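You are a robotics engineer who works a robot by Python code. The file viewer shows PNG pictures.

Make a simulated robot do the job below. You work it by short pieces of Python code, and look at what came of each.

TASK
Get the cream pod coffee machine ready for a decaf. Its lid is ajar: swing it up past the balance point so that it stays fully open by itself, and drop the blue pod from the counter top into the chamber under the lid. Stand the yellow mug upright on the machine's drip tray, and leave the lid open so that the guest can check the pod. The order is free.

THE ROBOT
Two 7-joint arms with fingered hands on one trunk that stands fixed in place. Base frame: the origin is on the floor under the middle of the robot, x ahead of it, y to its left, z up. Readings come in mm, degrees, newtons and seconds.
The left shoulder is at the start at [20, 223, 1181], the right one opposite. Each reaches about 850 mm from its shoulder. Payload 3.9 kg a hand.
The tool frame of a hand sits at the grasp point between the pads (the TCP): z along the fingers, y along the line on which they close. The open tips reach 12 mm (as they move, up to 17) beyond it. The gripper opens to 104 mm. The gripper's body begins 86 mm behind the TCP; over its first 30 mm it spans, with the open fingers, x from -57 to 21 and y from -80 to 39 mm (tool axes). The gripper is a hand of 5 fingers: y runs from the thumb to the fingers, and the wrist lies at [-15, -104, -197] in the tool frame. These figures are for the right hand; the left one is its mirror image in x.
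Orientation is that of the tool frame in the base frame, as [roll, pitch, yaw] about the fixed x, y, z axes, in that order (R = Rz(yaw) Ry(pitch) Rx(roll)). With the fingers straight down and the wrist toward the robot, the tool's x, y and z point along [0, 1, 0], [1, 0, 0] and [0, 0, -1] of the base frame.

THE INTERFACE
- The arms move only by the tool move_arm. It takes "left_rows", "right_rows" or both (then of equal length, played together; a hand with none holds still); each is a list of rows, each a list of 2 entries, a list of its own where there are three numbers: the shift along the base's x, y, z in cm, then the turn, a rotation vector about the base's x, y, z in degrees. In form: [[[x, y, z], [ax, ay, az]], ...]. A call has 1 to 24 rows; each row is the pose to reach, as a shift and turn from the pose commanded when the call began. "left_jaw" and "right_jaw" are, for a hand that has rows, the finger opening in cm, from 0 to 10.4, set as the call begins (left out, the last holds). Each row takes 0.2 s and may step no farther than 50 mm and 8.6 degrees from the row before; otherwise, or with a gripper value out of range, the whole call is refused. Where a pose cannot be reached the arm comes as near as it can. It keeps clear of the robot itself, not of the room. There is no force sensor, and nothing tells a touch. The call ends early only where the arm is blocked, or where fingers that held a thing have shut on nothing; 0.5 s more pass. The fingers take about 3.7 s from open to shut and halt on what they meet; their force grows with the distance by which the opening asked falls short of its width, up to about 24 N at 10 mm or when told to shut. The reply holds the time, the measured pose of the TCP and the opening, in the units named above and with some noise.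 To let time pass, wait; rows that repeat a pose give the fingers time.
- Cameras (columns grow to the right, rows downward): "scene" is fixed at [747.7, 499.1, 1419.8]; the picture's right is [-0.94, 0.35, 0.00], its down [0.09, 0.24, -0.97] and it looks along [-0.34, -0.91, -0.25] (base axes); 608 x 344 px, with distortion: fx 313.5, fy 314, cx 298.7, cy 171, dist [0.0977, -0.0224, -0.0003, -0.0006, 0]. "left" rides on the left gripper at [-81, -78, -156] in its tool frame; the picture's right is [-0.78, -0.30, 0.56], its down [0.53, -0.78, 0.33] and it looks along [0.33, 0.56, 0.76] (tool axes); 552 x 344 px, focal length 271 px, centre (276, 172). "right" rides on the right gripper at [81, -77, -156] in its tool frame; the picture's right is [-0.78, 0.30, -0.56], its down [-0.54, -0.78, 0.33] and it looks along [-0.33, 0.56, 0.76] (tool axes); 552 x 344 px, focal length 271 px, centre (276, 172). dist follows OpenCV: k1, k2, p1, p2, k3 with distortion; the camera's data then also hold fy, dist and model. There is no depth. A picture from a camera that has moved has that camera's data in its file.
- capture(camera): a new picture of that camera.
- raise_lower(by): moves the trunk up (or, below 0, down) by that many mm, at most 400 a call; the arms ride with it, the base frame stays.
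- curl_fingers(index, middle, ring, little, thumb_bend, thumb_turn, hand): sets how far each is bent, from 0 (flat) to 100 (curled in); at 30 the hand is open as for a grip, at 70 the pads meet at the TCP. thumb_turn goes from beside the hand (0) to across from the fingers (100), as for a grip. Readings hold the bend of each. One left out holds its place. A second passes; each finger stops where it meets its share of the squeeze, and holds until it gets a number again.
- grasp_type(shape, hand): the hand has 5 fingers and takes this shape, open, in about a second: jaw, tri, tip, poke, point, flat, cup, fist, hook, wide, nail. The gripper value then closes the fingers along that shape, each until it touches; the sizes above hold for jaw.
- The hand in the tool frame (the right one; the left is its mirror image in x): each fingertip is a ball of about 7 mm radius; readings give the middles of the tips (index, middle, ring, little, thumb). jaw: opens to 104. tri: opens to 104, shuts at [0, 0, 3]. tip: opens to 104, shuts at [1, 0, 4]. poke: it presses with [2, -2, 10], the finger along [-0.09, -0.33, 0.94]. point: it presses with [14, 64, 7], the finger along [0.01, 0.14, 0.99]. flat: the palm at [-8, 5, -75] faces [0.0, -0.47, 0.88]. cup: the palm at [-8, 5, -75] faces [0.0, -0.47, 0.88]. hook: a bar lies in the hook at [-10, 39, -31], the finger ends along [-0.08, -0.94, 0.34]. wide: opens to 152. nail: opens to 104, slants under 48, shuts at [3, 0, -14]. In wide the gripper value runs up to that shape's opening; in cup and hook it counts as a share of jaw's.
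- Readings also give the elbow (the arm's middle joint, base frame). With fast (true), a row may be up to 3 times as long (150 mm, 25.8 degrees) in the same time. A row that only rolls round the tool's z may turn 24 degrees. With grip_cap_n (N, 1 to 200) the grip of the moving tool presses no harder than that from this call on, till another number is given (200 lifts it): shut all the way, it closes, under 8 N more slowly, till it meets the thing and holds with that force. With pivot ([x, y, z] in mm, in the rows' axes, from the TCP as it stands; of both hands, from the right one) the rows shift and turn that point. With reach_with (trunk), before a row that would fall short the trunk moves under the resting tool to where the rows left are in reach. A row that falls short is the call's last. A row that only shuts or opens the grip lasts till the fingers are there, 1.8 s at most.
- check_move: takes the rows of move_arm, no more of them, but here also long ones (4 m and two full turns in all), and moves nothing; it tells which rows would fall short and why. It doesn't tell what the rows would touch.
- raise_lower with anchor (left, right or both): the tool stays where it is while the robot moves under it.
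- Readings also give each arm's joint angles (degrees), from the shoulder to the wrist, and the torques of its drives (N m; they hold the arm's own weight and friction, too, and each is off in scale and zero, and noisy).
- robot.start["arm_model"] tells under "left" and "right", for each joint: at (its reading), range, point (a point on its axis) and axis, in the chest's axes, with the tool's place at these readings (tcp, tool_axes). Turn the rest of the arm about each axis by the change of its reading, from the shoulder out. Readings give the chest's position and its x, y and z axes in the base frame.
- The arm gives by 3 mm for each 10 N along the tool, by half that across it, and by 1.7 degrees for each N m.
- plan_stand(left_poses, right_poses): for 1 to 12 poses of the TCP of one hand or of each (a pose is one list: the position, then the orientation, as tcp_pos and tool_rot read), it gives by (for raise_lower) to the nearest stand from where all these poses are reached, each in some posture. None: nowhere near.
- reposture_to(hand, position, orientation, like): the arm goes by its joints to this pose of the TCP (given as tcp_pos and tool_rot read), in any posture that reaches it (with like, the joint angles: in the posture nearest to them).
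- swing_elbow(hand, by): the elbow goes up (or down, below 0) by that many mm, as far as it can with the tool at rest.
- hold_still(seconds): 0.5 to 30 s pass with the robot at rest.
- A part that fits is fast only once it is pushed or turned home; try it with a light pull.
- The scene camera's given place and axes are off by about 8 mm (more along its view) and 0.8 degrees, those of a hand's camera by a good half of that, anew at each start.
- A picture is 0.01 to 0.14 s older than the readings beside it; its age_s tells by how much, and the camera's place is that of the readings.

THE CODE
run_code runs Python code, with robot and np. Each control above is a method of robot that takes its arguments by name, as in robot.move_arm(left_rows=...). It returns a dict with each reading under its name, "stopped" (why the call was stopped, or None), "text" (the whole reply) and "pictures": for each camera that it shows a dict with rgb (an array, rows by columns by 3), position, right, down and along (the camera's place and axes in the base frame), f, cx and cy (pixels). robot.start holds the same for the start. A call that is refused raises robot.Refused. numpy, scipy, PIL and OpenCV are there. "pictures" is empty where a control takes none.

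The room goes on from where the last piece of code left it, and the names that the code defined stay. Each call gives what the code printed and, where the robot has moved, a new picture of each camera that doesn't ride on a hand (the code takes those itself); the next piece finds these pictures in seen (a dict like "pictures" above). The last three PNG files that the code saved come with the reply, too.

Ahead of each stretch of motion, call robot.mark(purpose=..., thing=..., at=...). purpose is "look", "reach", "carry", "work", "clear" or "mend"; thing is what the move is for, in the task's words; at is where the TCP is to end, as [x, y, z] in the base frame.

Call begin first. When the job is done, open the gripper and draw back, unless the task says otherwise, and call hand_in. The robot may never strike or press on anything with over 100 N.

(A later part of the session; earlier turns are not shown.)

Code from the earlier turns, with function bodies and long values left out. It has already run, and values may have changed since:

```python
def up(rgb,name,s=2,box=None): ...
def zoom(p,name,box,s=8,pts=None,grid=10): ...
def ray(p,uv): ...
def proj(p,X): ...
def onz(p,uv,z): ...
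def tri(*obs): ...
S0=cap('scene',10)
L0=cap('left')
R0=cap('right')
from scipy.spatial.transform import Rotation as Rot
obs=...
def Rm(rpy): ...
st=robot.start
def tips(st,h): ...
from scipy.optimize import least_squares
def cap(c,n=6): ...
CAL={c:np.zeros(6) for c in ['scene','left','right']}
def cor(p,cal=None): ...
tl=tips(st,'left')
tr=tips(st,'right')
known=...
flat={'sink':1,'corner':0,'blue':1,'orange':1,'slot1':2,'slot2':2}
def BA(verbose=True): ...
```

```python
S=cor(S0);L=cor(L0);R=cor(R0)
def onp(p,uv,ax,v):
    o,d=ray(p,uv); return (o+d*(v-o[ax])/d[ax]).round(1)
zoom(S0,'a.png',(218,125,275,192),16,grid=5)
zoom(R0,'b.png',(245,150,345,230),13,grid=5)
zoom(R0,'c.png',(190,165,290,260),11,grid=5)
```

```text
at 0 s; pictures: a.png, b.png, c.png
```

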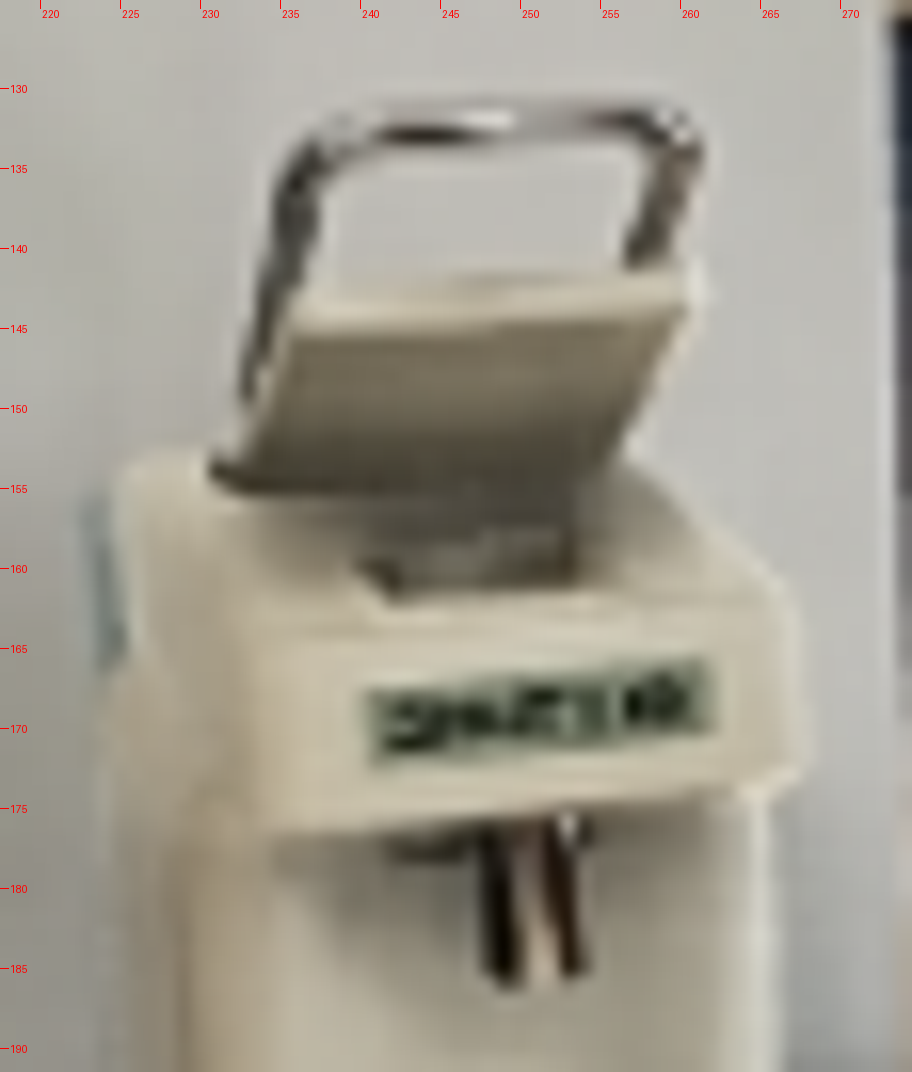

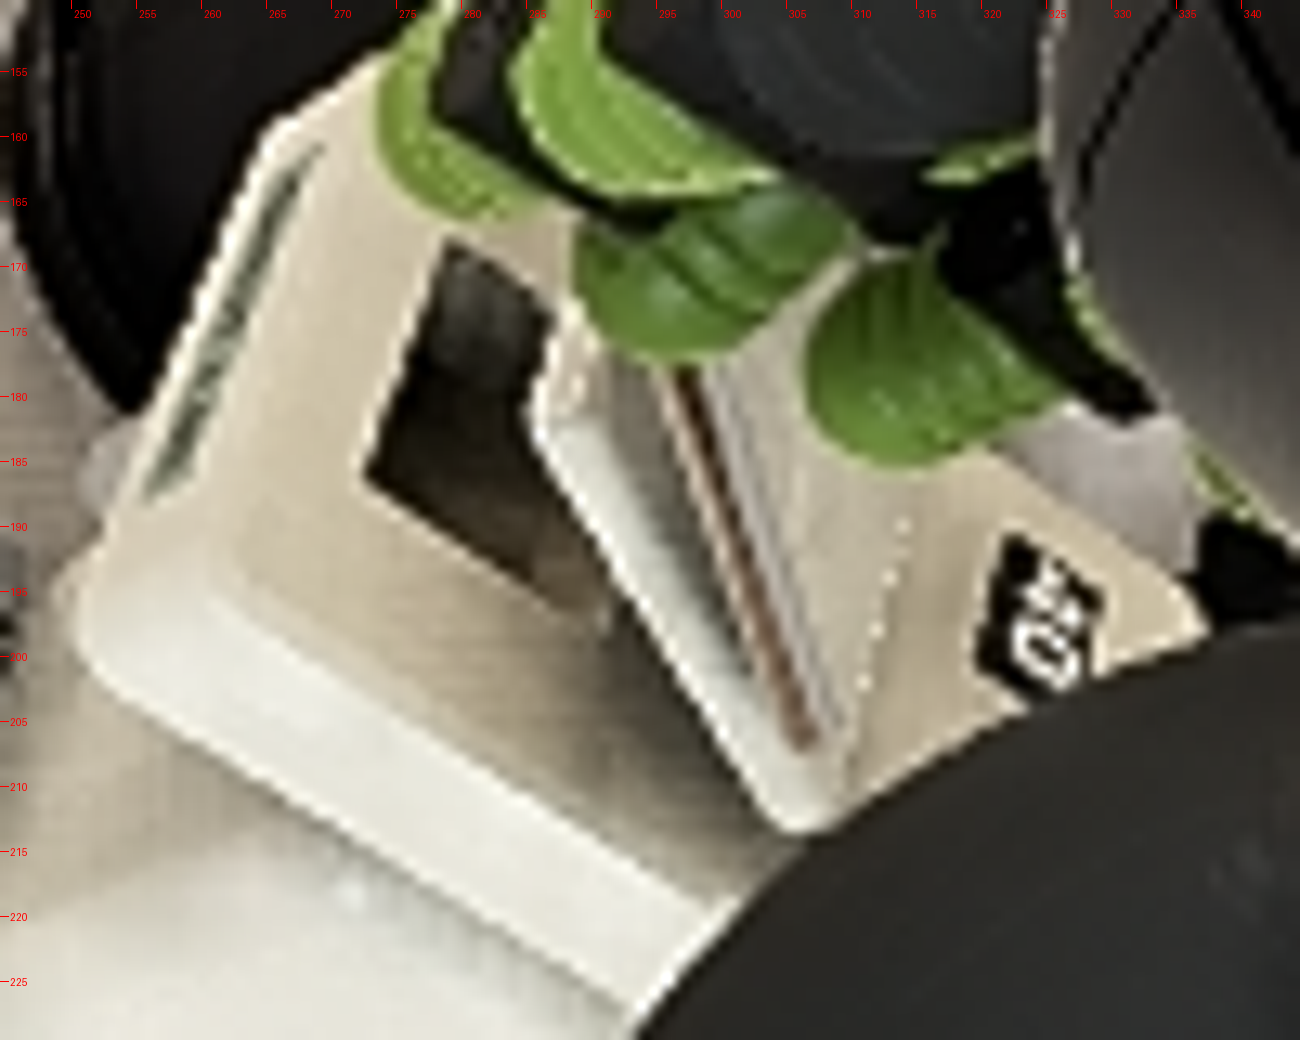

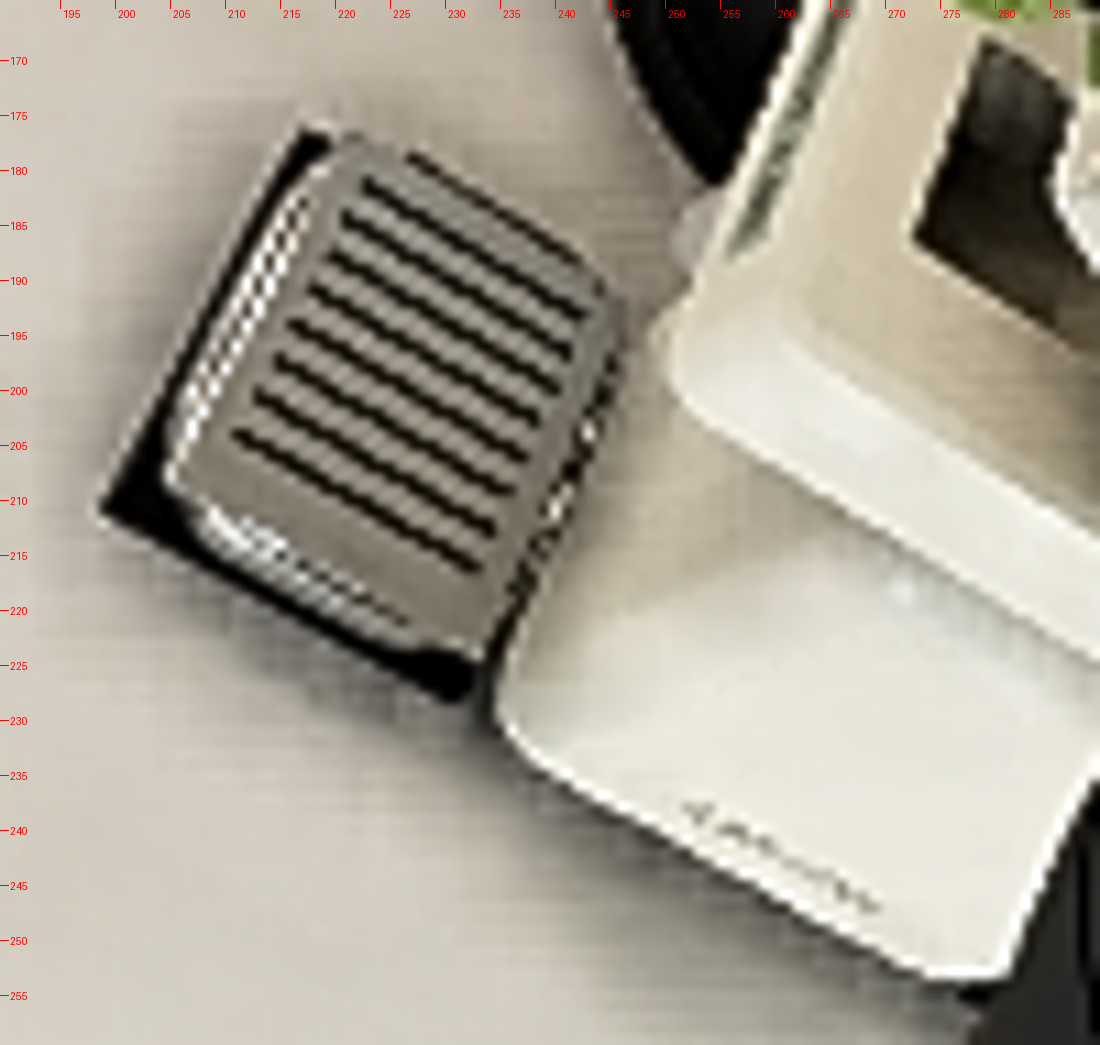

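```python
print('slot first front',tri((S,(243.2,228.2)),(R,(222.3,181))), 'back',tri((S,(239.7,220)),(R,(242.8,193.2))))
print('slot last front',tri((S,(264.8,224.5)),(R,(210.6,203.7))), 'back',tri((S,(259.3,216.7)),(R,(233.2,216.4))))
print('lid front -x under',tri((S,(260.2,143.8)),(R,(285.3,182.5))))
print('display TL',tri((S,(240.3,167.5)),(R,(269.3,160.8))),'BR',tri((S,(262,170.2)),(R,(255.6,188))))
print('hinge -x',tri((S,(255.5,153.5)),(R,(305.5,211.5))))
for uv in [(279,168),(272.4,186.3),(291,198.5),(262,193),(299,217),(337.5,197.5),(322,185),(322,190.5),(319.5,200.5)]: print(uv,onp(R,uv,2,1155))
for x in [500,505,510]:
    print(x,[onp(R,uv,0,x).tolist() for uv in [(285.3,182.5),(304,213),(309.5,210),(306.5,207),(298,178)]])
for y in [-560,-575,-590,-605]:
    print(y,[onp(S,uv,1,y).tolist() for uv in [(248.5,132.2),(236,136),(260,134),(235.3,145.3),(260.2,143.8)]])
for y in [-540,-555,-570]:
    print('spout',y,[onp(S,uv,1,y).tolist() for uv in [(251,186),(247.6,186),(254.2,185.5),(250,175.5)]])
print('body', onp(R,(235,230),2,906),onp(R,(276,254),2,906),onp(R,(231,228.5),2,906))
# mug
for p,uvs in [(S,[(236.4,243.5),(265.3,241.5),(250,249.3),(252,235.3)]),(R,[(140.3,118),(174.8,122),(154,105.5),(161,133.3)]),(L,[(410.5,95),(449.3,88),(434,76.8),(426,106.8)])]:
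    print([onp(p,uv,2,996).tolist() for uv in uvs])
print('handle',tri((S,(277.5,257)),(R,(124.7,137)),(L,(433.3,129))))
for p,uvs in [(S,[(186.8,305),(203.3,301.5),(192,308.5)]),(R,[(146.2,81),(160.6,83.5),(154,88.2)]),(L,[(381.3,92.5),(373.5,99)])]:
    print([onp(p,uv,2,907).tolist() for uv in uvs])
print('podtop',tri((S,(195,293)),(R,(155,77)),(L,(373.3,88.5))))
```

```text
slot first front (array([ 585.7, -512.6,  933.9]), [0.2, 0.2]) back (array([ 586. , -583.1,  935.3]), [0.6, 0.6])
slot last front (array([ 508.4, -512.1,  934.8]), [0.2, 0.2]) back (array([ 510.3, -585.9,  934.3]), [1.2, 1.2])
lid front -x under (array([ 503.2, -561. , 1217.9]), [0.5, 0.5])
display TL (array([ 580.1, -540.9, 1145. ]), [0.0, 0.0]) BR (array([ 506.9, -540.2, 1129.6]), [1.7, 1.7])
hinge -x (array([ 502.8, -656.7, 1165.7]), [2.3, 2.3])
(279, 168) [ 571.4 -565.6 1155. ]
(272.4, 186.3) [ 519.9 -566.  1155. ]
(291, 198.5) [ 520.1 -619.3 1155. ]
(262, 193) [ 491.7 -549.  1155. ]
(299, 217) [ 490.8 -652.8 1155. ]
(337.5, 197.5) [ 601.2 -749.1 1155. ]
(322, 185) [ 604.9 -692.7 1155. ]
(322, 190.5) [ 590.5 -696.6 1155. ]
(319.5, 200.5) [ 560.6 -696.4 1155. ]
500 [[500.0, -558.8, 1221.5], [500.0, -655.6, 1165.7], [500.0, -652.5, 1187.9], [500.0, -640.9, 1191.1], [500.0, -563.1, 1255.9]]
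505 [[505.0, -562.4, 1214.6], [505.0, -660.9, 1157.7], [505.0, -657.7, 1180.3], [505.0, -645.9, 1183.6], [505.0, -566.8, 1249.5]]
510 [[510.0, -565.9, 1207.6], [510.0, -666.2, 1149.8], [510.0, -662.9, 1172.7], [510.0, -650.9, 1176.1], [510.0, -570.4, 1243.2]]
-560 [[542.6, -560.0, 1260.7], [585.2, -560.0, 1250.1], [503.1, -560.0, 1252.5], [589.5, -560.0, 1218.8], [503.8, -560.0, 1218.4]]
-575 [[539.7, -575.0, 1258.5], [582.9, -575.0, 1247.7], [499.6, -575.0, 1250.2], [587.2, -575.0, 1215.9], [500.3, -575.0, 1215.6]]
-590 [[536.7, -590.0, 1256.3], [580.6, -590.0, 1245.3], [496.2, -590.0, 1247.8], [584.9, -590.0, 1213.1], [496.8, -590.0, 1212.7]]
-605 [[533.8, -605.0, 1254.1], [578.3, -605.0, 1243.0], [492.7, -605.0, 1245.5], [582.7, -605.0, 1210.3], [493.4, -605.0, 1209.9]]
spout -540 [[546.7, -540.0, 1075.2], [558.5, -540.0, 1076.6], [535.3, -540.0, 1075.7], [548.5, -540.0, 1113.6]]
spout -555 [[543.7, -555.0, 1070.3], [555.8, -555.0, 1071.7], [532.2, -555.0, 1070.8], [545.6, -555.0, 1109.2]]
spout -570 [[540.8, -570.0, 1065.3], [553.0, -570.0, 1066.8], [529.2, -570.0, 1065.9], [542.7, -570.0, 1104.9]]
body [ 488.1 -616.1  906. ] [ 484.9 -768.6  906. ] [ 486.2 -603.2  906. ]
[[641.1, -294.7, 996.0], [564.4, -277.0, 996.0], [612.6, -250.2, 996.0], [591.2, -326.9, 996.0]]
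[[580.1, -256.3, 996.0], [624.2, -322.0, 996.0], [631.1, -261.3, 996.0], [575.1, -312.2, 996.0]]
[[623.4, -253.7, 996.0], [581.6, -320.3, 996.0], [629.5, -315.5, 996.0], [572.9, -260.9, 996.0]]
handle (array([ 536.5, -250.7,  956.1]), [1.3, 0.4, 1.7])
[[775.6, -206.8, 907.0], [738.6, -204.8, 907.0], [764.5, -189.5, 907.0]]
[[745.9, -190.9, 907.0], [768.5, -222.8, 907.0], [740.5, -218.2, 907.0]]
[[746.1, -220.3, 907.0], [742.8, -192.9, 907.0]]
podtop (array([ 755.2, -206.7,  933.6]), [0.4, 0.4, 0.5])
at 0 s; pictures: none, as the robot has not moved
```

```python
print('wall',onp(S,(274,195.5),2,906),onp(S,(215,202),2,906),onp(S,(50,227),2,906))
print('kettle',[onp(S,uv,2,910).tolist() for uv in [(167,233),(190,239.5),(219,224)]],[onp(R,uv,2,910).tolist() for uv in [(244.3,160),(253,181),(252,143)]])
print('kettle knob',tri((S,(188.5,166)),(R,(313,133))))
print('kettle handle',tri((S,(183,187)),(R,(271,113.5))),tri((S,(187,227)),(R,(252,133))))
print('cabinet',tri((S,(147.5,81)),(R,(468,107.5))))
def ori(az,pitch,roll=0):
    # tool z at azimuth az, pitched down by pitch; roll 0: palm down, 90: thumb side (tool x) up
    B=np.array([[0,1,0],[0,0,1],[1,0,0]],float).T
    return Rot.from_euler('z',az,degrees=True).as_matrix()@Rot.from_euler('y',pitch,degrees=True).as_matrix()@Rot.from_euler('x',roll,degrees=True).as_matrix()@B
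def rpy(M): return Rot.from_matrix(M).as_euler('xyz',degrees=True)
print(ori(0,90).round(2),ori(0,0,90).round(2))
CMD={'p':np.array(st['right_tcp_pos'],float),'R':Rm(st['right_tool_rot'])}
def rows(poses):
    return [[((np.array(p)-CMD['p'])/10).tolist(),Rot.from_matrix(M@CMD['R'].T).as_rotvec(degrees=True).tolist()] for p,M in poses]
def chk(poses):
    r=robot.check_move(right_rows=rows(poses)); print(r['text']); return r
TH=np.array([0,-59.4,2])
M=ori(-20,10,15)
lid=[(np.array(t)-M@TH,M) for t in [(440,-545,1200),(530,-573,1190),(530,-605,1237),(530,-660,1255)]]
r=chk(lid); print({k:v for k,v in r.items() if k!='text'})
for pit in [90,75,60,50]:
    print(pit); chk([((757,-206.5,922),ori(0,pit))])
    print(robot.plan_stand(right_poses=[[757,-206.5,922]+rpy(ori(0,pit)).tolist()])['text'])
```

```text
wall [ 374.3 -870.3  906. ] [ 645.3 -883.2  906. ] [1220.8 -844.9  906. ]
kettle [[832.6, -623.5, 910.0], [759.8, -542.5, 910.0], [655.6, -631.3, 910.0]] [[705.9, -551.4, 910.0], [657.0, -606.7, 910.0], [781.5, -550.3, 910.0]]
kettle knob (array([ 743.1, -628.4, 1145.3]), [1.6, 1.6])
kettle handle (array([ 760.7, -513.7, 1100.7]), [6.4, 6.4]) (array([ 766. , -519.8,  968. ]), [1.6, 1.6])
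cabinet (array([ 849.7, -864.2, 1425.7]), [2.6, 2.6])
[[ 0.  1.  0.]
 [ 1.  0.  0.]
 [ 0.  0. -1.]] [[ 0.  0.  1.]
 [ 0. -1.  0.]
 [ 1.  0.  0.]]
every row is in reach
right fingertips at the last pose, as now bent (base frame): [[542.0, -689.0, 1370.0], [536.0, -704.0, 1366.0], [526.0, -718.0, 1363.0], [503.0, -725.0, 1360.0], [530.0, -659.0, 1257.0]]
{'stopped': None, 'every row is in reach': '', 'right fingertips at the last pose, as now bent (base frame)': [[542.0, -689.0, 1370.0], [536.0, -704.0, 1366.0], [526.0, -718.0, 1363.0], [503.0, -725.0, 1360.0], [530.0, -659.0, 1257.0]], 'pictures': {}}
90
right hand would fall short: row 1 (row 1: joint 1, 2 at its end (1 is at the shoulder); short by 147.0 mm and 0.0 degrees; the last pose is in reach with the trunk moved by -50.0 mm; with reach_with the robot looks for a place from which the rows are in reach)
right fingertips at the last pose, as now bent (base frame): [[815.0, -199.0, 921.0], [816.0, -216.0, 920.0], [816.0, -233.0, 924.0], [814.0, -248.0, 943.0], [698.0, -205.0, 922.0]]
by: -200.0
75
right hand would fall short: row 1 (row 1: joint 1, 2 at its end (1 is at the shoulder); short by 113.0 mm and 2.0 degrees; another posture of the arm reaches the last pose; with reach_with the robot looks for a place from which the rows are in reach)
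right fingertips at the last pose, as now bent (base frame): [[814.0, -199.0, 936.0], [815.0, -216.0, 935.0], [814.0, -233.0, 939.0], [807.0, -248.0, 957.0], [701.0, -205.0, 906.0]]
by: -200.0
60
right hand would fall short: row 1 (row 1: joint 1, 2 at its end (1 is at the shoulder); short by 99.0 mm and 4.0 degrees; another posture of the arm reaches the last pose; with reach_with the robot looks for a place from which the rows are in reach)
right fingertips at the last pose, as now bent (base frame): [[809.0, -199.0, 950.0], [810.0, -216.0, 950.0], [808.0, -233.0, 953.0], [797.0, -248.0, 969.0], [707.0, -205.0, 892.0]]
by: -200.0
50
right hand would fall short: row 1 (row 1: joint 1, 2 at its end (1 is at the shoulder); short by 101.0 mm and 6.0 degrees; another posture of the arm reaches the last pose; with reach_with the robot looks for a place from which the rows are in reach)
right fingertips at the last pose, as now bent (base frame): [[804.0, -199.0, 959.0], [805.0, -216.0, 958.0], [802.0, -233.0, 962.0], [789.0, -248.0, 975.0], [713.0, -205.0, 884.0]]
by: -100.0
at 0 s; pictures: scene
```

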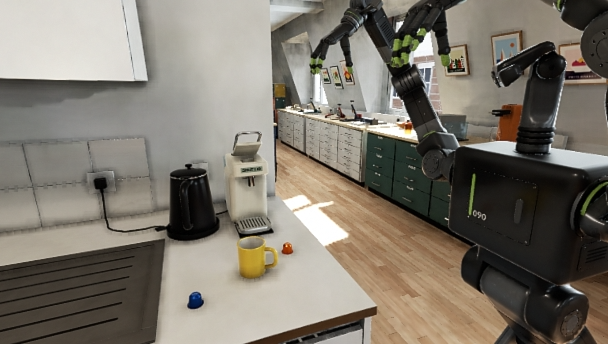

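```python
AM=robot.start['arm_model']
CH={'p':np.array(st['chest position'],float),'A':np.array(st['chest axes'],float).T}
def fk(q,h='right',ch=None):
    ch=ch or CH; m=AM[h]; Rr=np.eye(3); t=np.zeros(3); pts=[]
    for i in range(7):
        a=np.array(m['axis'][i]);a=a/np.linalg.norm(a);p=np.array(m['point'][i])
        pts.append(Rr@p+t)
        Ri=Rot.from_rotvec(a*np.radians(q[i]-m['at'][i])).as_matrix()
        t=Rr@(p-Ri@p)+t; Rr=Rr@Ri
    tcp=Rr@np.array(m['tcp'])+t; T=Rr@np.array(m['tool_axes']).T
    return ch['p']+ch['A']@tcp, ch['A']@T, ch['p']+np.array(pts)@ch['A'].T
q0=np.array(st['right_joint angles']); p,T,pts=fk(q0); print(p,T.round(2),pts.round(0))
def ik(p,M,seed,h='right',ch=None,w=0.02):
    lo,hi=np.array(AM[h]['range']).T
    def f(q):
        a,T,_=fk(q,h,ch); return np.r_[a-p,5*Rot.from_matrix(T@M.T).as_rotvec(degrees=True),w*(q-seed)]
    s=least_squares(f,np.clip(seed,lo+1,hi-1),bounds=(lo,hi)); return s.x,np.linalg.norm(s.fun[:6])
WR=np.array([-15,-104,-197.])
def show(name,p,M,seeds=([45,60,0,60,0,0,0],[45,60,-40,60,90,-40,0],[45,60,40,60,-90,40,0],q0)):
    print(name,'wrist dist',np.linalg.norm(np.array(p)+M@WR-fk(q0)[2][1]).round())
    for sd in seeds:
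        q,e=ik(np.array(p,float),M,np.array(sd,float)); print('   ',q.round(),round(e,1),'elbow',fk(q)[2][3].round())
show('lid0',*lid[0]);show('lid3',*lid[3])
show('pod',(757,-206.5,922),ori(0,80))
show('chamber',(546,-592,1170),ori(-10,80))
show('mug',(602,-288,975),ori(-10,35,90))
show('tray',(546,-549,1005),ori(-55,35,90))
```

```text
[ 293.18584924 -432.18770845 1458.08779918] [[-0.  1. -0.]
 [ 1.  0.  0.]
 [ 0. -0. -1.]] [[  20. -154. 1179.]
 [  20. -224. 1179.]
 [   9. -292. 1248.]
 [  -2. -445. 1420.]
 [  53. -457. 1501.]
 [ 189. -447. 1655.]
 [ 222. -447. 1611.]]
lid0 wrist dist 341.0
    [ 18.  33.  40. 122.  18. -38.  22.] 0.0 elbow [ 111. -411.  926.]
    [ 74. 106. -74. 122. -33. -54. 133.] 0.0 elbow [ -48. -544. 1207.]
    [  8.  43.  38. 122.   5. -35.  46.] 0.0 elbow [  58. -457.  952.]
    [ 25.  26.  42. 122.  24. -42.   7.] 0.0 elbow [ 149. -377.  919.]
lid3 wrist dist 491.0
    [ 37.  52.  23.  85.  25. -22.  23.] 0.0 elbow [ 148. -487. 1031.]
    [ 43.  45.  28.  85.  33. -26.   4.] 0.0 elbow [ 180. -461. 1019.]
    [ 31.  62.  16.  85.   7. -19.  54.] 0.0 elbow [ 109. -515. 1058.]
    [ 44.  43.  29.  85.  34. -27.   1.] 0.0 elbow [ 187. -456. 1018.]
pod wrist dist 606.0
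    [ 65.   4. -12.  40.   9. -56.   6.] 0.0 elbow [ 321. -242. 1050.]
    [ 75.  17. -62.  40.  44. -48.  26.] 0.0 elbow [ 328. -303. 1097.]
    [  85.    2. -147.    2.  -26.   37.  172.] 29.2 elbow [ 344. -225. 1125.]
    [-66. 147.  41.  78.  60. -22.  77.] 102.4 elbow [ 287. -391. 1271.]
chamber wrist dist 555.0
    [ 73.  52.  -5.  64.  42. -92. -10.] 0.0 elbow [ 219. -480. 1133.]
    [ 85.  66. -42.  64.  66. -79.  -1.] 0.0 elbow [ 166. -518. 1177.]
    [  76.   37.   18.   64. -164.  100.  156.] 0.0 elbow [ 272. -427. 1125.]
    [-27. 119.  25.  64. 117. -47.  -2.] 0.0 elbow [ 117. -506. 1315.]
mug wrist dist 450.0
    [ 32. -17.   5.  96. -62. -75. 104.] 0.0 elbow [ 195. -129.  918.]
    [  43.   21.  -37.   96.  -24. -105.  135.] 0.0 elbow [ 236. -331.  957.]
    [  75.   37.  -85.   96. -164.  108.   -9.] 0.0 elbow [ 282. -405. 1100.]
    [-66. 147.  52.  92.  56. -84. 172.] 88.5 elbow [ 287. -389. 1274.]
tray wrist dist 534.0
    [ 49.  10.   9.  72. -63. -98. 128.] 0.0 elbow [ 269. -284.  974.]
    [ 51.   3.  20.  72. 106.  91. -55.] 0.0 elbow [ 278. -248.  978.]
    [  80.   48.  -84.   72. -153.  115.   -3.] 0.0 elbow [ 250. -453. 1134.]
    [-66. 147.  31.  56.  81. -89. 172.] 78.0 elbow [ 286. -393. 1268.]
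at 0 s; pictures: none, as the robot has not moved
```

```python
for az,pit,ro in [(-20,10,15),(-10,10,20),(-20,15,0),(-15,10,35)]:
    M=ori(az,pit,ro)
    lid=[(np.array(t)-M@TH,M) for t in [(440,-555,1195),(530,-573,1190),(530,-605,1237),(530,-660,1255),(520,-560,1280)]]
    seq=lid+[((700,-260,1100),ori(0,70)),((757,-206.5,922),ori(0,80)),((700,-300,1150),ori(0,80)),((546,-592,1200),ori(-10,80))]
    print(az,pit,ro); chk(seq)
M=ori(-20,10,15); pp=np.array((440,-555,1195))-M@TH
for sd in ([30,45,20,110,20,-40,20],[20,70,30,110,30,-40,40]):
    q1,e=ik(pp,M,np.array(sd,float)); print(q1.round(),e)
    for s in np.linspace(0,1,11):
        a,T,pts=fk(q0+(q1-q0)*s); print(round(s,1),a.round(),(a+T@TH).round(),pts[3].round())
```

```text
-20 10 15
every row is in reach
right fingertips at the last pose, as now bent (base frame): [[604.0, -594.0, 1209.0], [602.0, -611.0, 1208.0], [599.0, -628.0, 1212.0], [591.0, -642.0, 1230.0], [489.0, -580.0, 1189.0]]
-10 10 20
every row is in reach
right fingertips at the last pose, as now bent (base frame): [[604.0, -594.0, 1209.0], [602.0, -611.0, 1208.0], [599.0, -628.0, 1212.0], [591.0, -642.0, 1230.0], [489.0, -580.0, 1189.0]]
-20 15 0
every row is in reach
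right fingertips at the last pose, as now bent (base frame): [[604.0, -594.0, 1209.0], [602.0, -611.0, 1208.0], [599.0, -628.0, 1212.0], [591.0, -642.0, 1230.0], [489.0, -580.0, 1189.0]]
-15 10 35
every row is in reach
right fingertips at the last pose, as now bent (base frame): [[604.0, -594.0, 1209.0], [602.0, -611.0, 1208.0], [599.0, -628.0, 1212.0], [591.0, -642.0, 1230.0], [489.0, -580.0, 1189.0]]
[ 17.  33.  41. 120.  19. -36.  21.] 0.00337707433980207
0.0 [ 293. -432. 1458.] [ 234. -432. 1456.] [  -2. -445. 1420.]
0.1 [ 324. -486. 1419.] [ 265. -482. 1412.] [   2. -485. 1377.]
0.2 [ 355. -529. 1380.] [ 297. -522. 1366.] [   9. -516. 1329.]
0.3 [ 384. -562. 1342.] [ 329. -552. 1322.] [  18. -537. 1275.]
0.4 [ 412. -584. 1309.] [ 361. -572. 1282.] [  28. -549. 1220.]
0.5 [ 437. -596. 1283.] [ 390. -583. 1249.] [  40. -551. 1163.]
0.6 [ 456. -601. 1264.] [ 416. -586. 1223.] [  53. -542. 1107.]
0.7 [ 467. -599. 1254.] [ 435. -583. 1206.] [  66. -523. 1053.]
0.8 [ 469. -593. 1249.] [ 446. -576. 1197.] [  80. -495. 1004.]
0.9 [ 461. -583. 1249.] [ 448. -566. 1194.] [  93. -458.  961.]
1.0 [ 442. -572. 1252.] [ 440. -555. 1195.] [ 105. -414.  925.]
[ 10.  40.  39. 120.  11. -34.  37.] 0.005824038006340366
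0.0 [ 293. -432. 1458.] [ 234. -432. 1456.] [  -2. -445. 1420.]
0.1 [ 328. -486. 1419.] [ 269. -480. 1412.] [   4. -482. 1381.]
0.2 [ 361. -532. 1379.] [ 304. -521. 1366.] [  12. -512. 1336.]
0.3 [ 392. -567. 1341.] [ 338. -552. 1322.] [  20. -534. 1286.]
0.4 [ 420. -591. 1308.] [ 369. -574. 1282.] [  28. -547. 1234.]
0.5 [ 444. -606. 1281.] [ 398. -587. 1248.] [  36. -551. 1180.]
0.6 [ 461. -611. 1263.] [ 422. -592. 1222.] [  44. -547. 1127.]
0.7 [ 471. -609. 1252.] [ 440. -589. 1205.] [  52. -533. 1075.]
0.8 [ 471. -601. 1247.] [ 449. -582. 1196.] [  59. -511. 1025.]
0.9 [ 462. -589. 1248.] [ 449. -570. 1193.] [  65. -481.  980.]
1.0 [ 442. -572. 1252.] [ 440. -555. 1195.] [  70. -444.  941.]
at 0 s; pictures: scene
```

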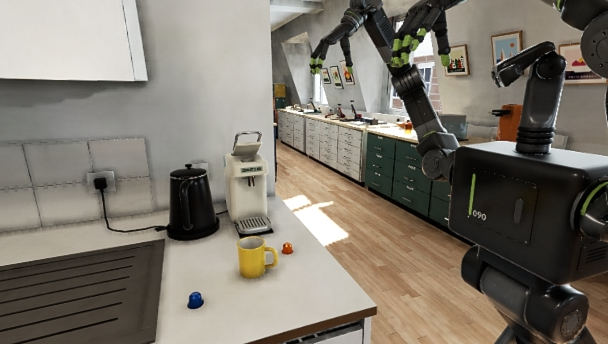

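```python
from scipy.spatial.transform import Slerp
from scipy.interpolate import PchipInterpolator
def path(way,step=40,ang=7.0,ease=True,n=None):
    Ps=np.array([CMD['p']]+[np.array(p,float) for p,M in way]); Rs=Rot.from_matrix([CMD['R']]+[M for p,M in way])
    seg=[max(np.linalg.norm(Ps[i+1]-Ps[i])/step,np.degrees((Rs[i+1]*Rs[i].inv()).magnitude())/ang,1e-3) for i in range(len(way))]
    t=np.r_[0,np.cumsum(seg)]; T=t[-1]
    if n is None: n=max(1,int(np.ceil(T+(1.0 if ease else 0))))
    w=np.ones(n)
    if ease and n>=3: w[0]=w[-1]=0.5
    s=np.clip(np.cumsum(w)/w.sum()*T,0,T)
    f=PchipInterpolator(t,Ps); sl=Slerp(t,Rs)
    return [(f(x),sl(x).as_matrix()) for x in s]
LAST={}
def rep(r):
    LAST.clear();LAST.update(r)
    print('stopped',r['stopped'],'t',r.get('time_s'))
    for k in ['right_tcp_pos','right_tool_rot','right_finger_gap','right_bend','right_fingertips','right_joint angles','right_joint torques','right_elbow','chest position']: print(' ',k,r.get(k))
    print('  cmd',CMD['p'].round(1),rpy(CMD['R']).round(1))
    extra=[l for l in r['text'].split('\n') if not l.startswith(('left_','right_','time_s','chest','trunk travel'))]
    if extra: print(extra)
def run(poses,**kw):
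    r=robot.move_arm(right_rows=rows(poses),**kw)
    if r['stopped']: CMD['p']=np.array(r['right_tcp_pos'],float);CMD['R']=Rm(r['right_tool_rot'])
    else: CMD['p']=np.array(poses[-1][0],float);CMD['R']=poses[-1][1]
    rep(r); return r
ML=ori(-15,10,15)
pre=np.array((440,-555,1195))-ML@TH
pz=path([(pre,ML)]); print(len(pz))
robot.mark(purpose='reach',thing='coffee machine lid',at=pre.tolist())
r1=run(pz)
R1=cap('right');S1=cap('scene');L1=cap('left')
model=[(503,-561,1218),(589,-561,1218),(503,-660,1165),(571.4,-565.6,1155),(520,-566,1155),(520,-619,1155),(571.4,-619,1155),(546,-552,1262)]
zoom(R1,'a.png',(0,0,552,344),3,pts=proj(cor(R1),model),grid=20)
zoom(S1,'b.png',(200,80,380,250),6,pts=proj(cor(S1),tips(r1,'right')))
```

```text
14
stopped None t 4.1
  right_tcp_pos [443.5, -571.1, 1253.3]
  right_tool_rot [100.5, -14.5, 72.3]
  right_finger_gap 103.7
  right_bend [30.0, 30.0, 30.0, 30.0, 30.0, 97.0]
  right_fingertips [[5.8, 57.4, 3.5], [-11.4, 58.8, 4.3], [-28.6, 59.4, 0.0], [-42.8, 57.6, -18.7], [-0.4, -59.4, 2.1]]
  right_joint angles [26.7, 26.0, 46.3, 118.6, 38.1, -42.9, -2.8]
  right_joint torques [9.57, 8.6, -0.52, 4.25, 0.15, 0.98, 0.01]
  right_elbow [153.5, -377.4, 924.3]
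  chest position [-21.3, -2.0, 1181.4]
  cmd [ 443.7 -571.9 1251.9] [100.3 -14.8  72.3]
["right joints allow a turn about the tool's z of: [300.0, -230.0]"]
at 4 s; pictures: scene, a.png, b.png
```

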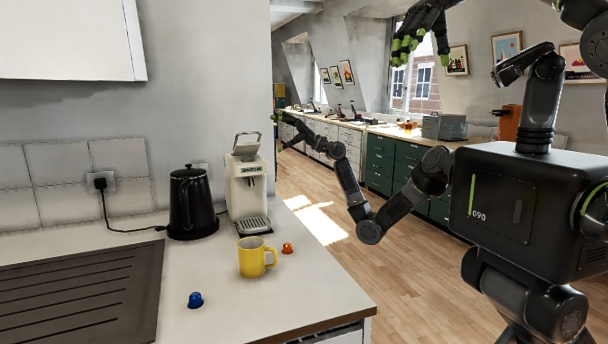

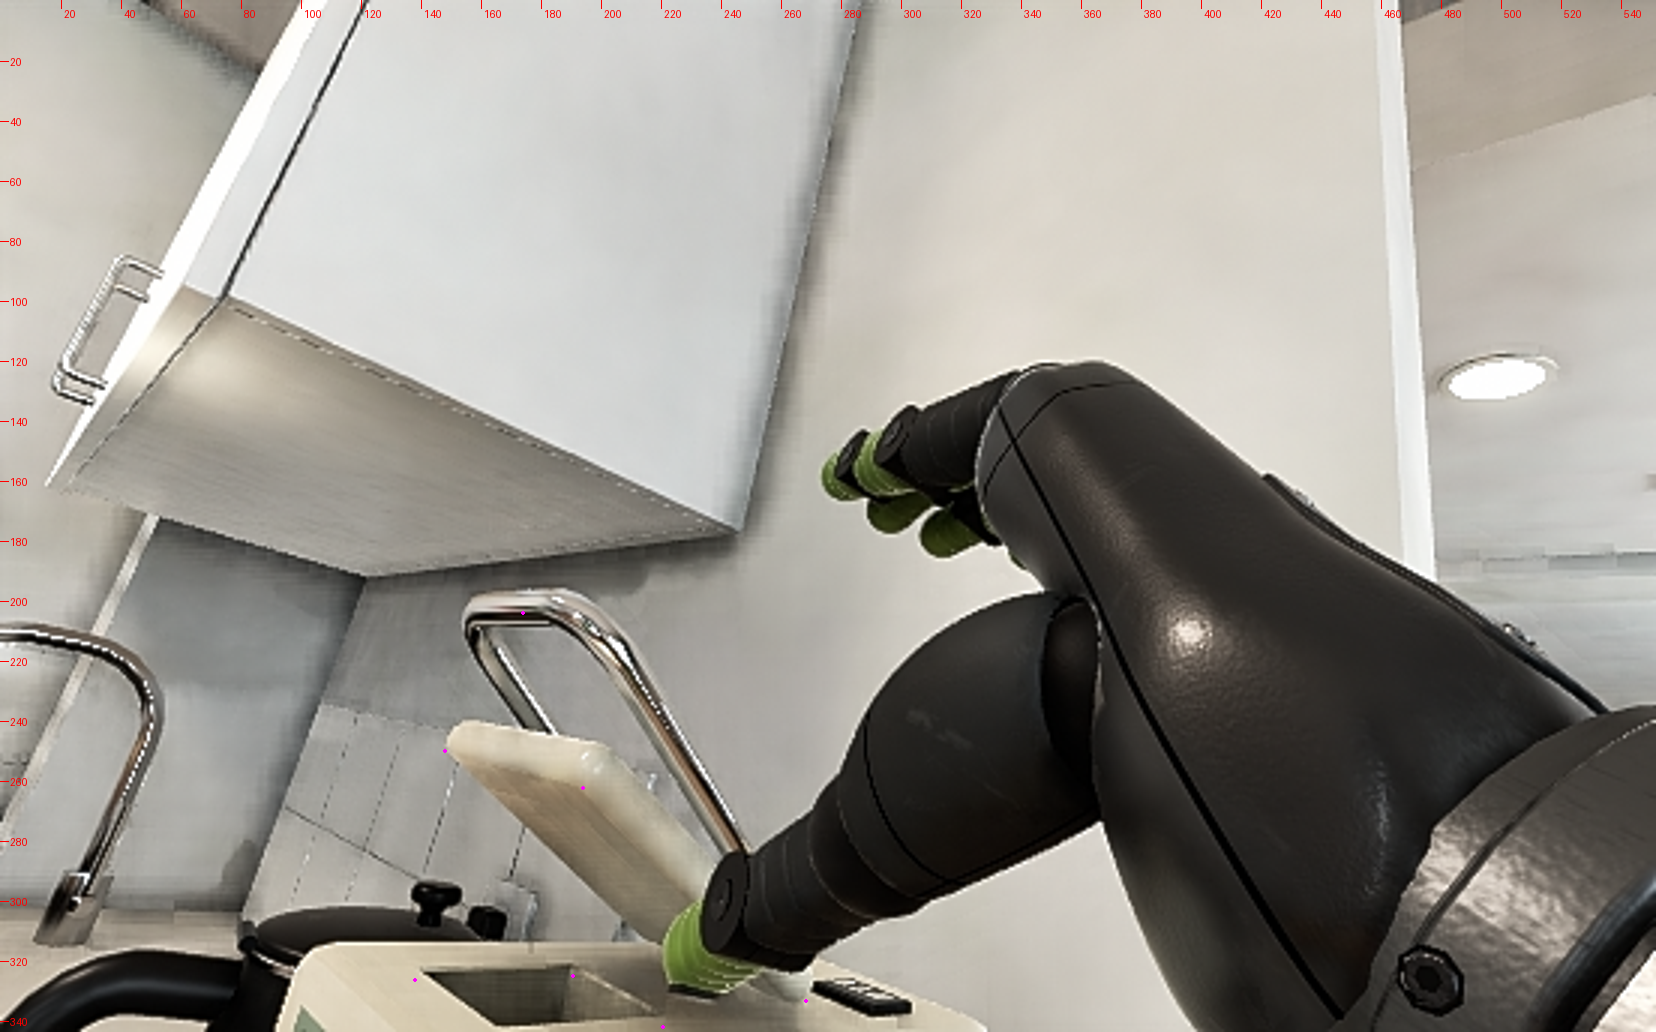

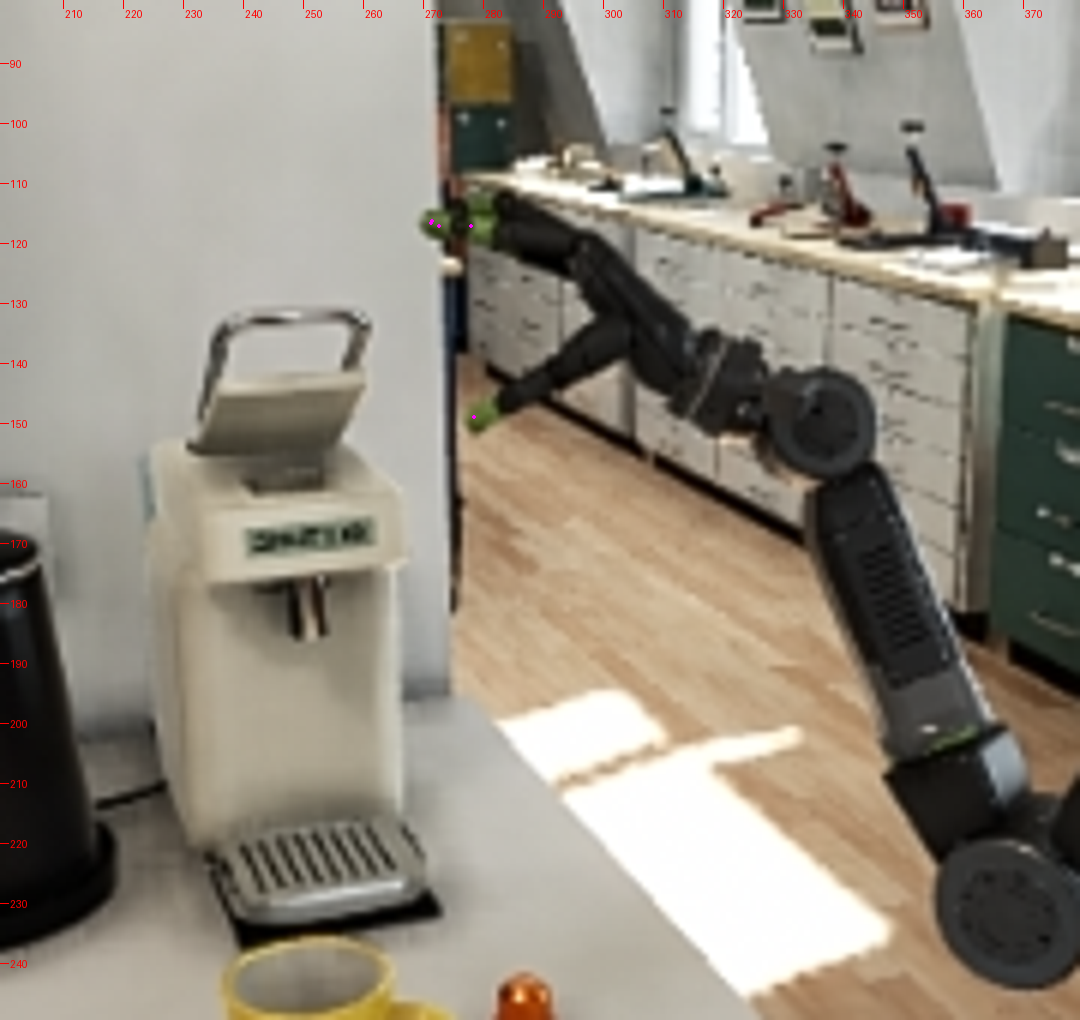

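```python
t1=tips(r1,'right')
known+= [(S1,t1[4],(278.9,149.2),.6),(S1,t1[0],(271.5,116.6),.7)]
obs['chA']=[(S0,(241.5,162.3)),(R0,(279,168)),(R1,(140,323.3))]
obs['chD']=[(S0,(239.3,158.5)),(R1,(188,321))]
obs['cab']=[(S0,(147.5,81)),(R0,(468,107.5)),(R1,(247,176.5))]
obs['knob']=[(S0,(188.5,165.6)),(R1,(145,297))]
obs['bail']=[(S0,(248.6,132.2)),(R1,(171,202))]
PT=BA()
S=cor(S0);L=cor(L0);R=cor(R0);Rb=cor(R1)
zoom(R1,'a.png',(130,185,320,344),7)
print('lid far side',[onp(Rb,uv,0,588).tolist() for uv in [(148.5,248),(154,240),(157,259),(220,314)]])
print('lid near side',[onp(Rb,uv,0,504).tolist() for uv in [(194,252),(202,247.5),(236,289),(265,333)]])
print('bail near',[onp(Rb,uv,0,505).tolist() for uv in [(197,210),(247,282)]])
```

```text
cost 14.761006129639766 z 906.7761834462863 2.475863836292182
scene [-0.39  2.13 -1.33 -0.74 -0.33  0.24]
left [ 4.14  0.95 -2.28 -0.42  0.22 -0.02]
right [5.65 1.29 2.46 0.02 0.31 0.28]
sink [ 838.9 -118.3  908. ] [2.9 2.4 2.7] [[-0.3, -0.2], [0.2, 0.4], [-0.2, 0.1]]
corner [354.7 -47.  906.4] [2.2 1.9 2.6] [[-0.2, -0.2], [-0.1, 0.2]]
blue [ 758.  -207.4  907.9] [2.6 2.3 2.6] [[-0.0, 0.1], [0.2, 0.1], [-0.0, -0.2]]
orange [ 477.8 -356.4  907.9] [1.8 2.2 2.5] [[-0.0, 0.1], [0.1, 0.0], [-0.0, -0.1]]
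mugtop [ 602.9 -288.2  996.5] [2.  2.  2.4] [[0.2, -0.0], [-0.5, -0.1], [0.2, 0.4]]
trayA [ 603.  -498.4  907.8] [2.2 2.8 2.9] [[0.1, 0.1], [-0.1, -0.3], [-0.1, 0.2]]
trayB [ 483.6 -497.1  909.4] [2.1 2.7 3. ] [[0.1, 0.0], [0.0, -0.0]]
slot1 [ 919.6 -219.3  908.8] [3.  2.6 2.7] [[-0.0, 0.0], [0.4, -0.0], [-0.1, -0.3]]
slot2 [ 919.9 -274.6  908.7] [3.  2.7 2.6] [[0.2, 0.1], [-0.1, -0.0], [0.3, -0.1]]
chA [ 569.7 -565.4 1158. ] [2.  1.4 1.1] [[0.4, -0.0], [0.4, -0.2], [-0.0, 0.1]]
chB [ 521.5 -567.8 1154.6] [2.2 2.5 2.7] [[1.0, 0.7], [0.5, -0.4]]
chD [ 570.  -613.5 1159.1] [2.4 2.  1.2] [[0.1, 0.5], [0.0, -0.1]]
cab [ 849.  -867.5 1426.7] [2.6 3.3 1.7] [[-0.1, -0.4], [-0.1, 0.4], [-0.2, -0.1]]
knob [ 742.1 -644.5 1146.1] [2.6 2.2 1.4] [[-0.1, -0.8], [-0.1, 0.2]]
bail [ 544.6 -548.3 1263. ] [2.2 1.4 0.9] [[-0.0, 0.2], [0.0, -0.0]]
[('scene', [0.1, 0.1]), ('scene', [-0.5, -0.0]), ('scene', [-0.0, 0.4]), ('scene', [0.2, -0.4]), ('scene', [0.4, -0.4]), ('scene', [-0.8, 0.1]), ('left', [0.5, 0.3]), ('left', [0.5, -1.4]), ('left', [-0.6, 0.3]), ('left', [0.9, 0.9]), ('right', [-1.2, 0.8]), ('right', [-0.1, -0.3]), ('right', [0.4, 0.3]), ('right', [0.6, -1.4]), ('scene', [-0.4, 0.1]), ('scene', [-0.1, 0.0])]
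lid far side [[588.0, -560.2, 1220.2], [588.0, -563.1, 1228.5], [588.0, -572.0, 1211.3], [588.0, -666.3, 1160.8]]
lid near side [[504.0, -559.3, 1225.4], [504.0, -565.3, 1229.8], [504.0, -609.4, 1201.3], [504.0, -656.2, 1164.9]]
bail near [[505.0, -552.7, 1257.1], [505.0, -621.5, 1207.8]]
at 4 s; pictures: a.png
```

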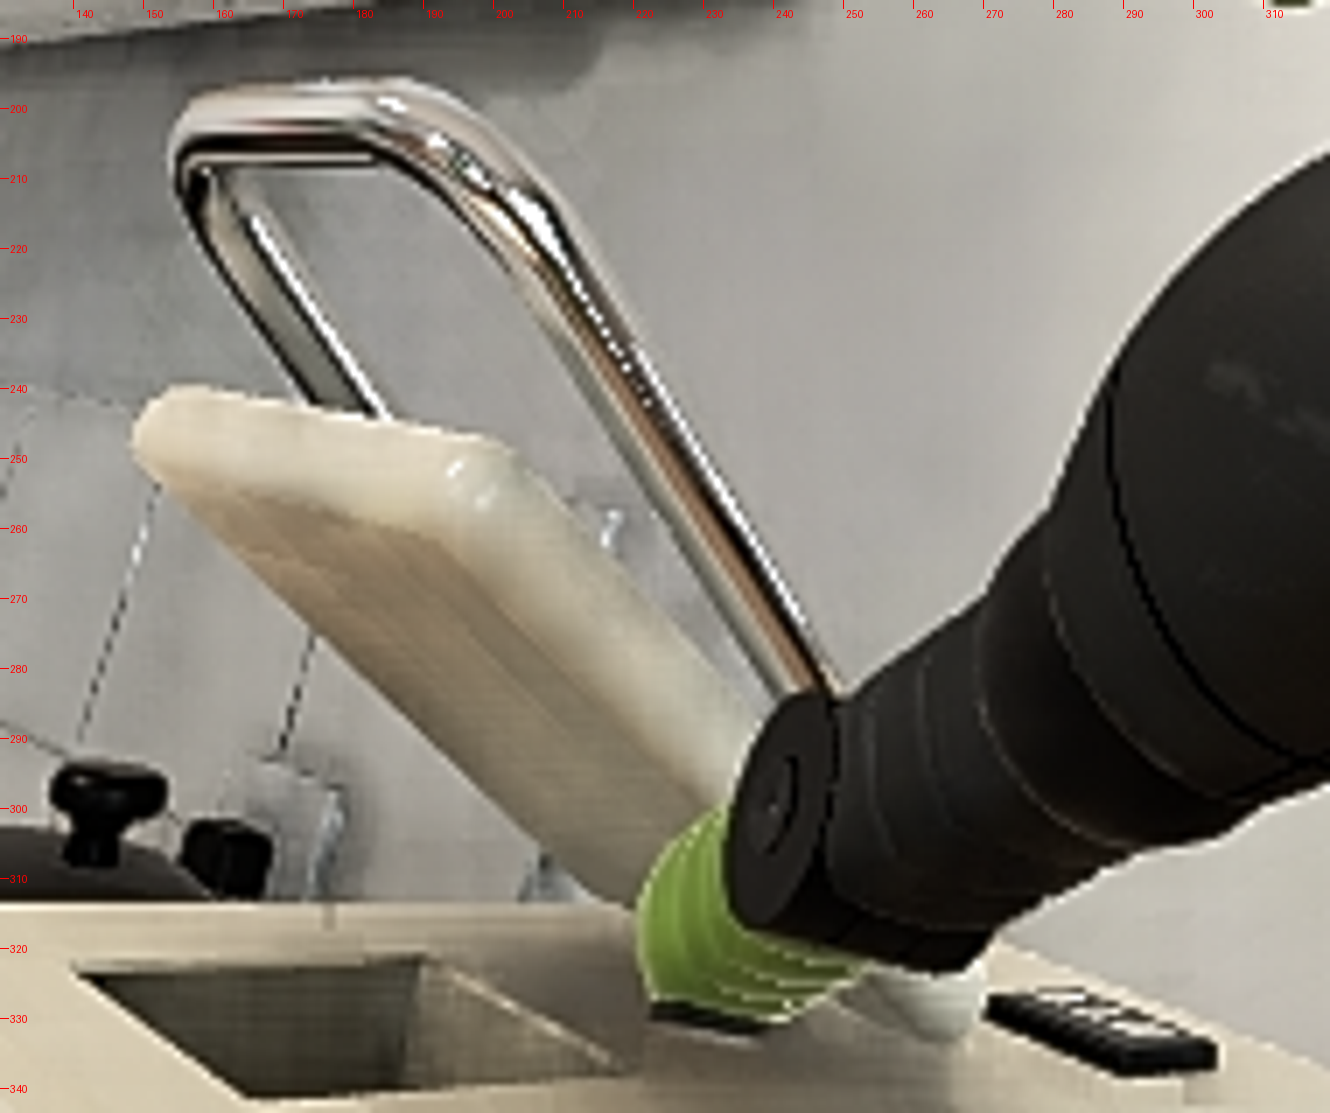

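```python
Sb=cor(S1); Mr=Rm(r1['right_tool_rot']); pr=np.array(r1['right_tcp_pos'])
for a,b in [((278.9,149.2),(233,317.5)),((284,146),(252,303)),((298,136.5),(320,245))]:
    X,e=tri((Sb,a),(Rb,b)); print((Mr.T@(X-pr)).round(1),e)
H=np.array([-660,1168.])
def lid_angle(tip,M):
    best=-99
    for s in np.linspace(0,50,26):
        c=tip+M@np.array([-0.05,0.36,-0.93])*s; rad=7+min(s,25)/25*2.5
        dx=max(0,504-c[0])
        if dx>=rad: continue
        re=np.sqrt(rad**2-dx**2); v=c[1:]-H; rr=np.linalg.norm(v)
        a=np.degrees(np.arctan2(v[1],v[0])+np.arcsin((re+6)/rr))
        if a>best: best=a;br=rr
    return round(best,1),round(br,1)
def arcpose(th):
    k=np.clip((th-9)/75,0,1.2); M=ori(-15,10,15+15*k); rr=90-5*min(k,1)
    tip=np.array([528,H[0]+rr*np.cos(np.radians(th)),H[1]+rr*np.sin(np.radians(th))])
    return tip-M@TH,M
for th in [9,15,30,50,70,80,85,90,100]:
    p,M=arcpose(th); print(th,(p+M@TH).round(),lid_angle(p+M@TH,M))
```

```text
[ -0.2 -59.8   0.9] [0.5, 0.5]
[  1.7 -52.2 -19.1] [0.4, 0.4]
[  9.5 -30.3 -73.8] [1.1, 1.1]
9 [ 528. -571. 1182.] (np.float64(26.8), np.float64(96.3))
15 [ 528. -573. 1191.] (np.float64(32.3), np.float64(97.2))
30 [ 528. -583. 1212.] (np.float64(45.7), np.float64(98.1))
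50 [ 528. -604. 1235.] (np.float64(63.5), np.float64(99.2))
70 [ 528. -631. 1249.] (np.float64(81.3), np.float64(98.2))
80 [ 528. -645. 1252.] (np.float64(90.2), np.float64(96.8))
85 [ 528. -653. 1253.] (np.float64(94.7), np.float64(96.5))
90 [ 528. -660. 1253.] (np.float64(99.2), np.float64(95.5))
100 [ 528. -675. 1252.] (np.float64(108.8), np.float64(85.0))
at 4 s; pictures: none, as the robot has not moved
```

```python
p,M=arcpose(8)
robot.mark(purpose='reach',thing='coffee machine lid',at=p.tolist())
run(path([(np.array([485,-563,1182])-ML@TH,ML),(p,M)],step=25))
way=[arcpose(t) for t in np.linspace(12,84,13)]
robot.mark(purpose='work',thing='coffee machine lid',at=way[-1][0].tolist())
r2=run(way)
R2=cap('right');S2=cap('scene')
def lidpts(a,x=504):
    a=np.radians(a); u=np.array([np.cos(a),np.sin(a)]); b=a+np.radians(12.1)
    return [(x,*(H+u*s)) for s in (0,40,80,113)]+[(545,*(H+146.7*np.array([np.cos(b),np.sin(b)])))]
zoom(R2,'a.png',(0,0,552,344),3,pts=proj(cor(R2),lidpts(90)+lidpts(100)+lidpts(110)),grid=20)
zoom(S2,'b.png',(200,80,330,200),8,pts=proj(cor(S2),lidpts(90)+lidpts(100)+lidpts(110)))
```

```text
stopped None t 6.0
  right_tcp_pos [532.8, -586.3, 1239.3]
  right_tool_rot [100.5, -14.5, 72.3]
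  right_finger_gap 103.7
  right_bend [30.0, 30.0, 30.0, 30.0, 30.0, 97.0]
  right_fingertips [[5.8, 57.4, 3.5], [-11.4, 58.8, 4.3], [-28.6, 59.4, 0.0], [-42.8, 57.6, -18.7], [-0.4, -59.4, 2.1]]
  right_joint angles [34.7, 25.3, 36.7, 102.2, 35.9, -31.4, -9.1]
  right_joint torques [11.61, 8.38, -0.1, 5.6, 0.31, 0.76, 0.03]
  right_elbow [191.1, -374.6, 945.7]
  chest position [-20.8, -2.0, 1181.5]
  cmd [ 531.7 -587.8 1237.4] [100.3 -14.8  72.3]
["right joints allow a turn about the tool's z of: [310.0, -20.0]"]
stopped None t 9.1
  right_tcp_pos [529.3, -679.9, 1306.2]
  right_tool_rot [101.4, -29.7, 69.6]
  right_finger_gap 100.2
  right_bend [30.0, 30.0, 30.0, 30.0, 0.0, 95.0]
  right_fingertips [[5.8, 57.4, 3.5], [-11.4, 58.8, 4.3], [-28.6, 59.4, 0.0], [-42.8, 57.6, -18.7], [0.5, -59.0, 0.8]]
  right_joint angles [53.2, 31.1, 39.8, 87.4, 29.2, -38.4, -0.3]
  right_joint torques [14.07, 8.64, -1.69, 5.04, 0.14, 1.03, -0.12]
  right_elbow [241.5, -401.9, 1022.8]
  chest position [-18.3, -2.6, 1181.3]
  cmd [ 527.  -681.6 1303.5] [101.5 -29.5  69.3]
["right joints allow a turn about the tool's z of: [210.0, -170.0]"]
at 9 s; pictures: scene, a.png, b.png
```

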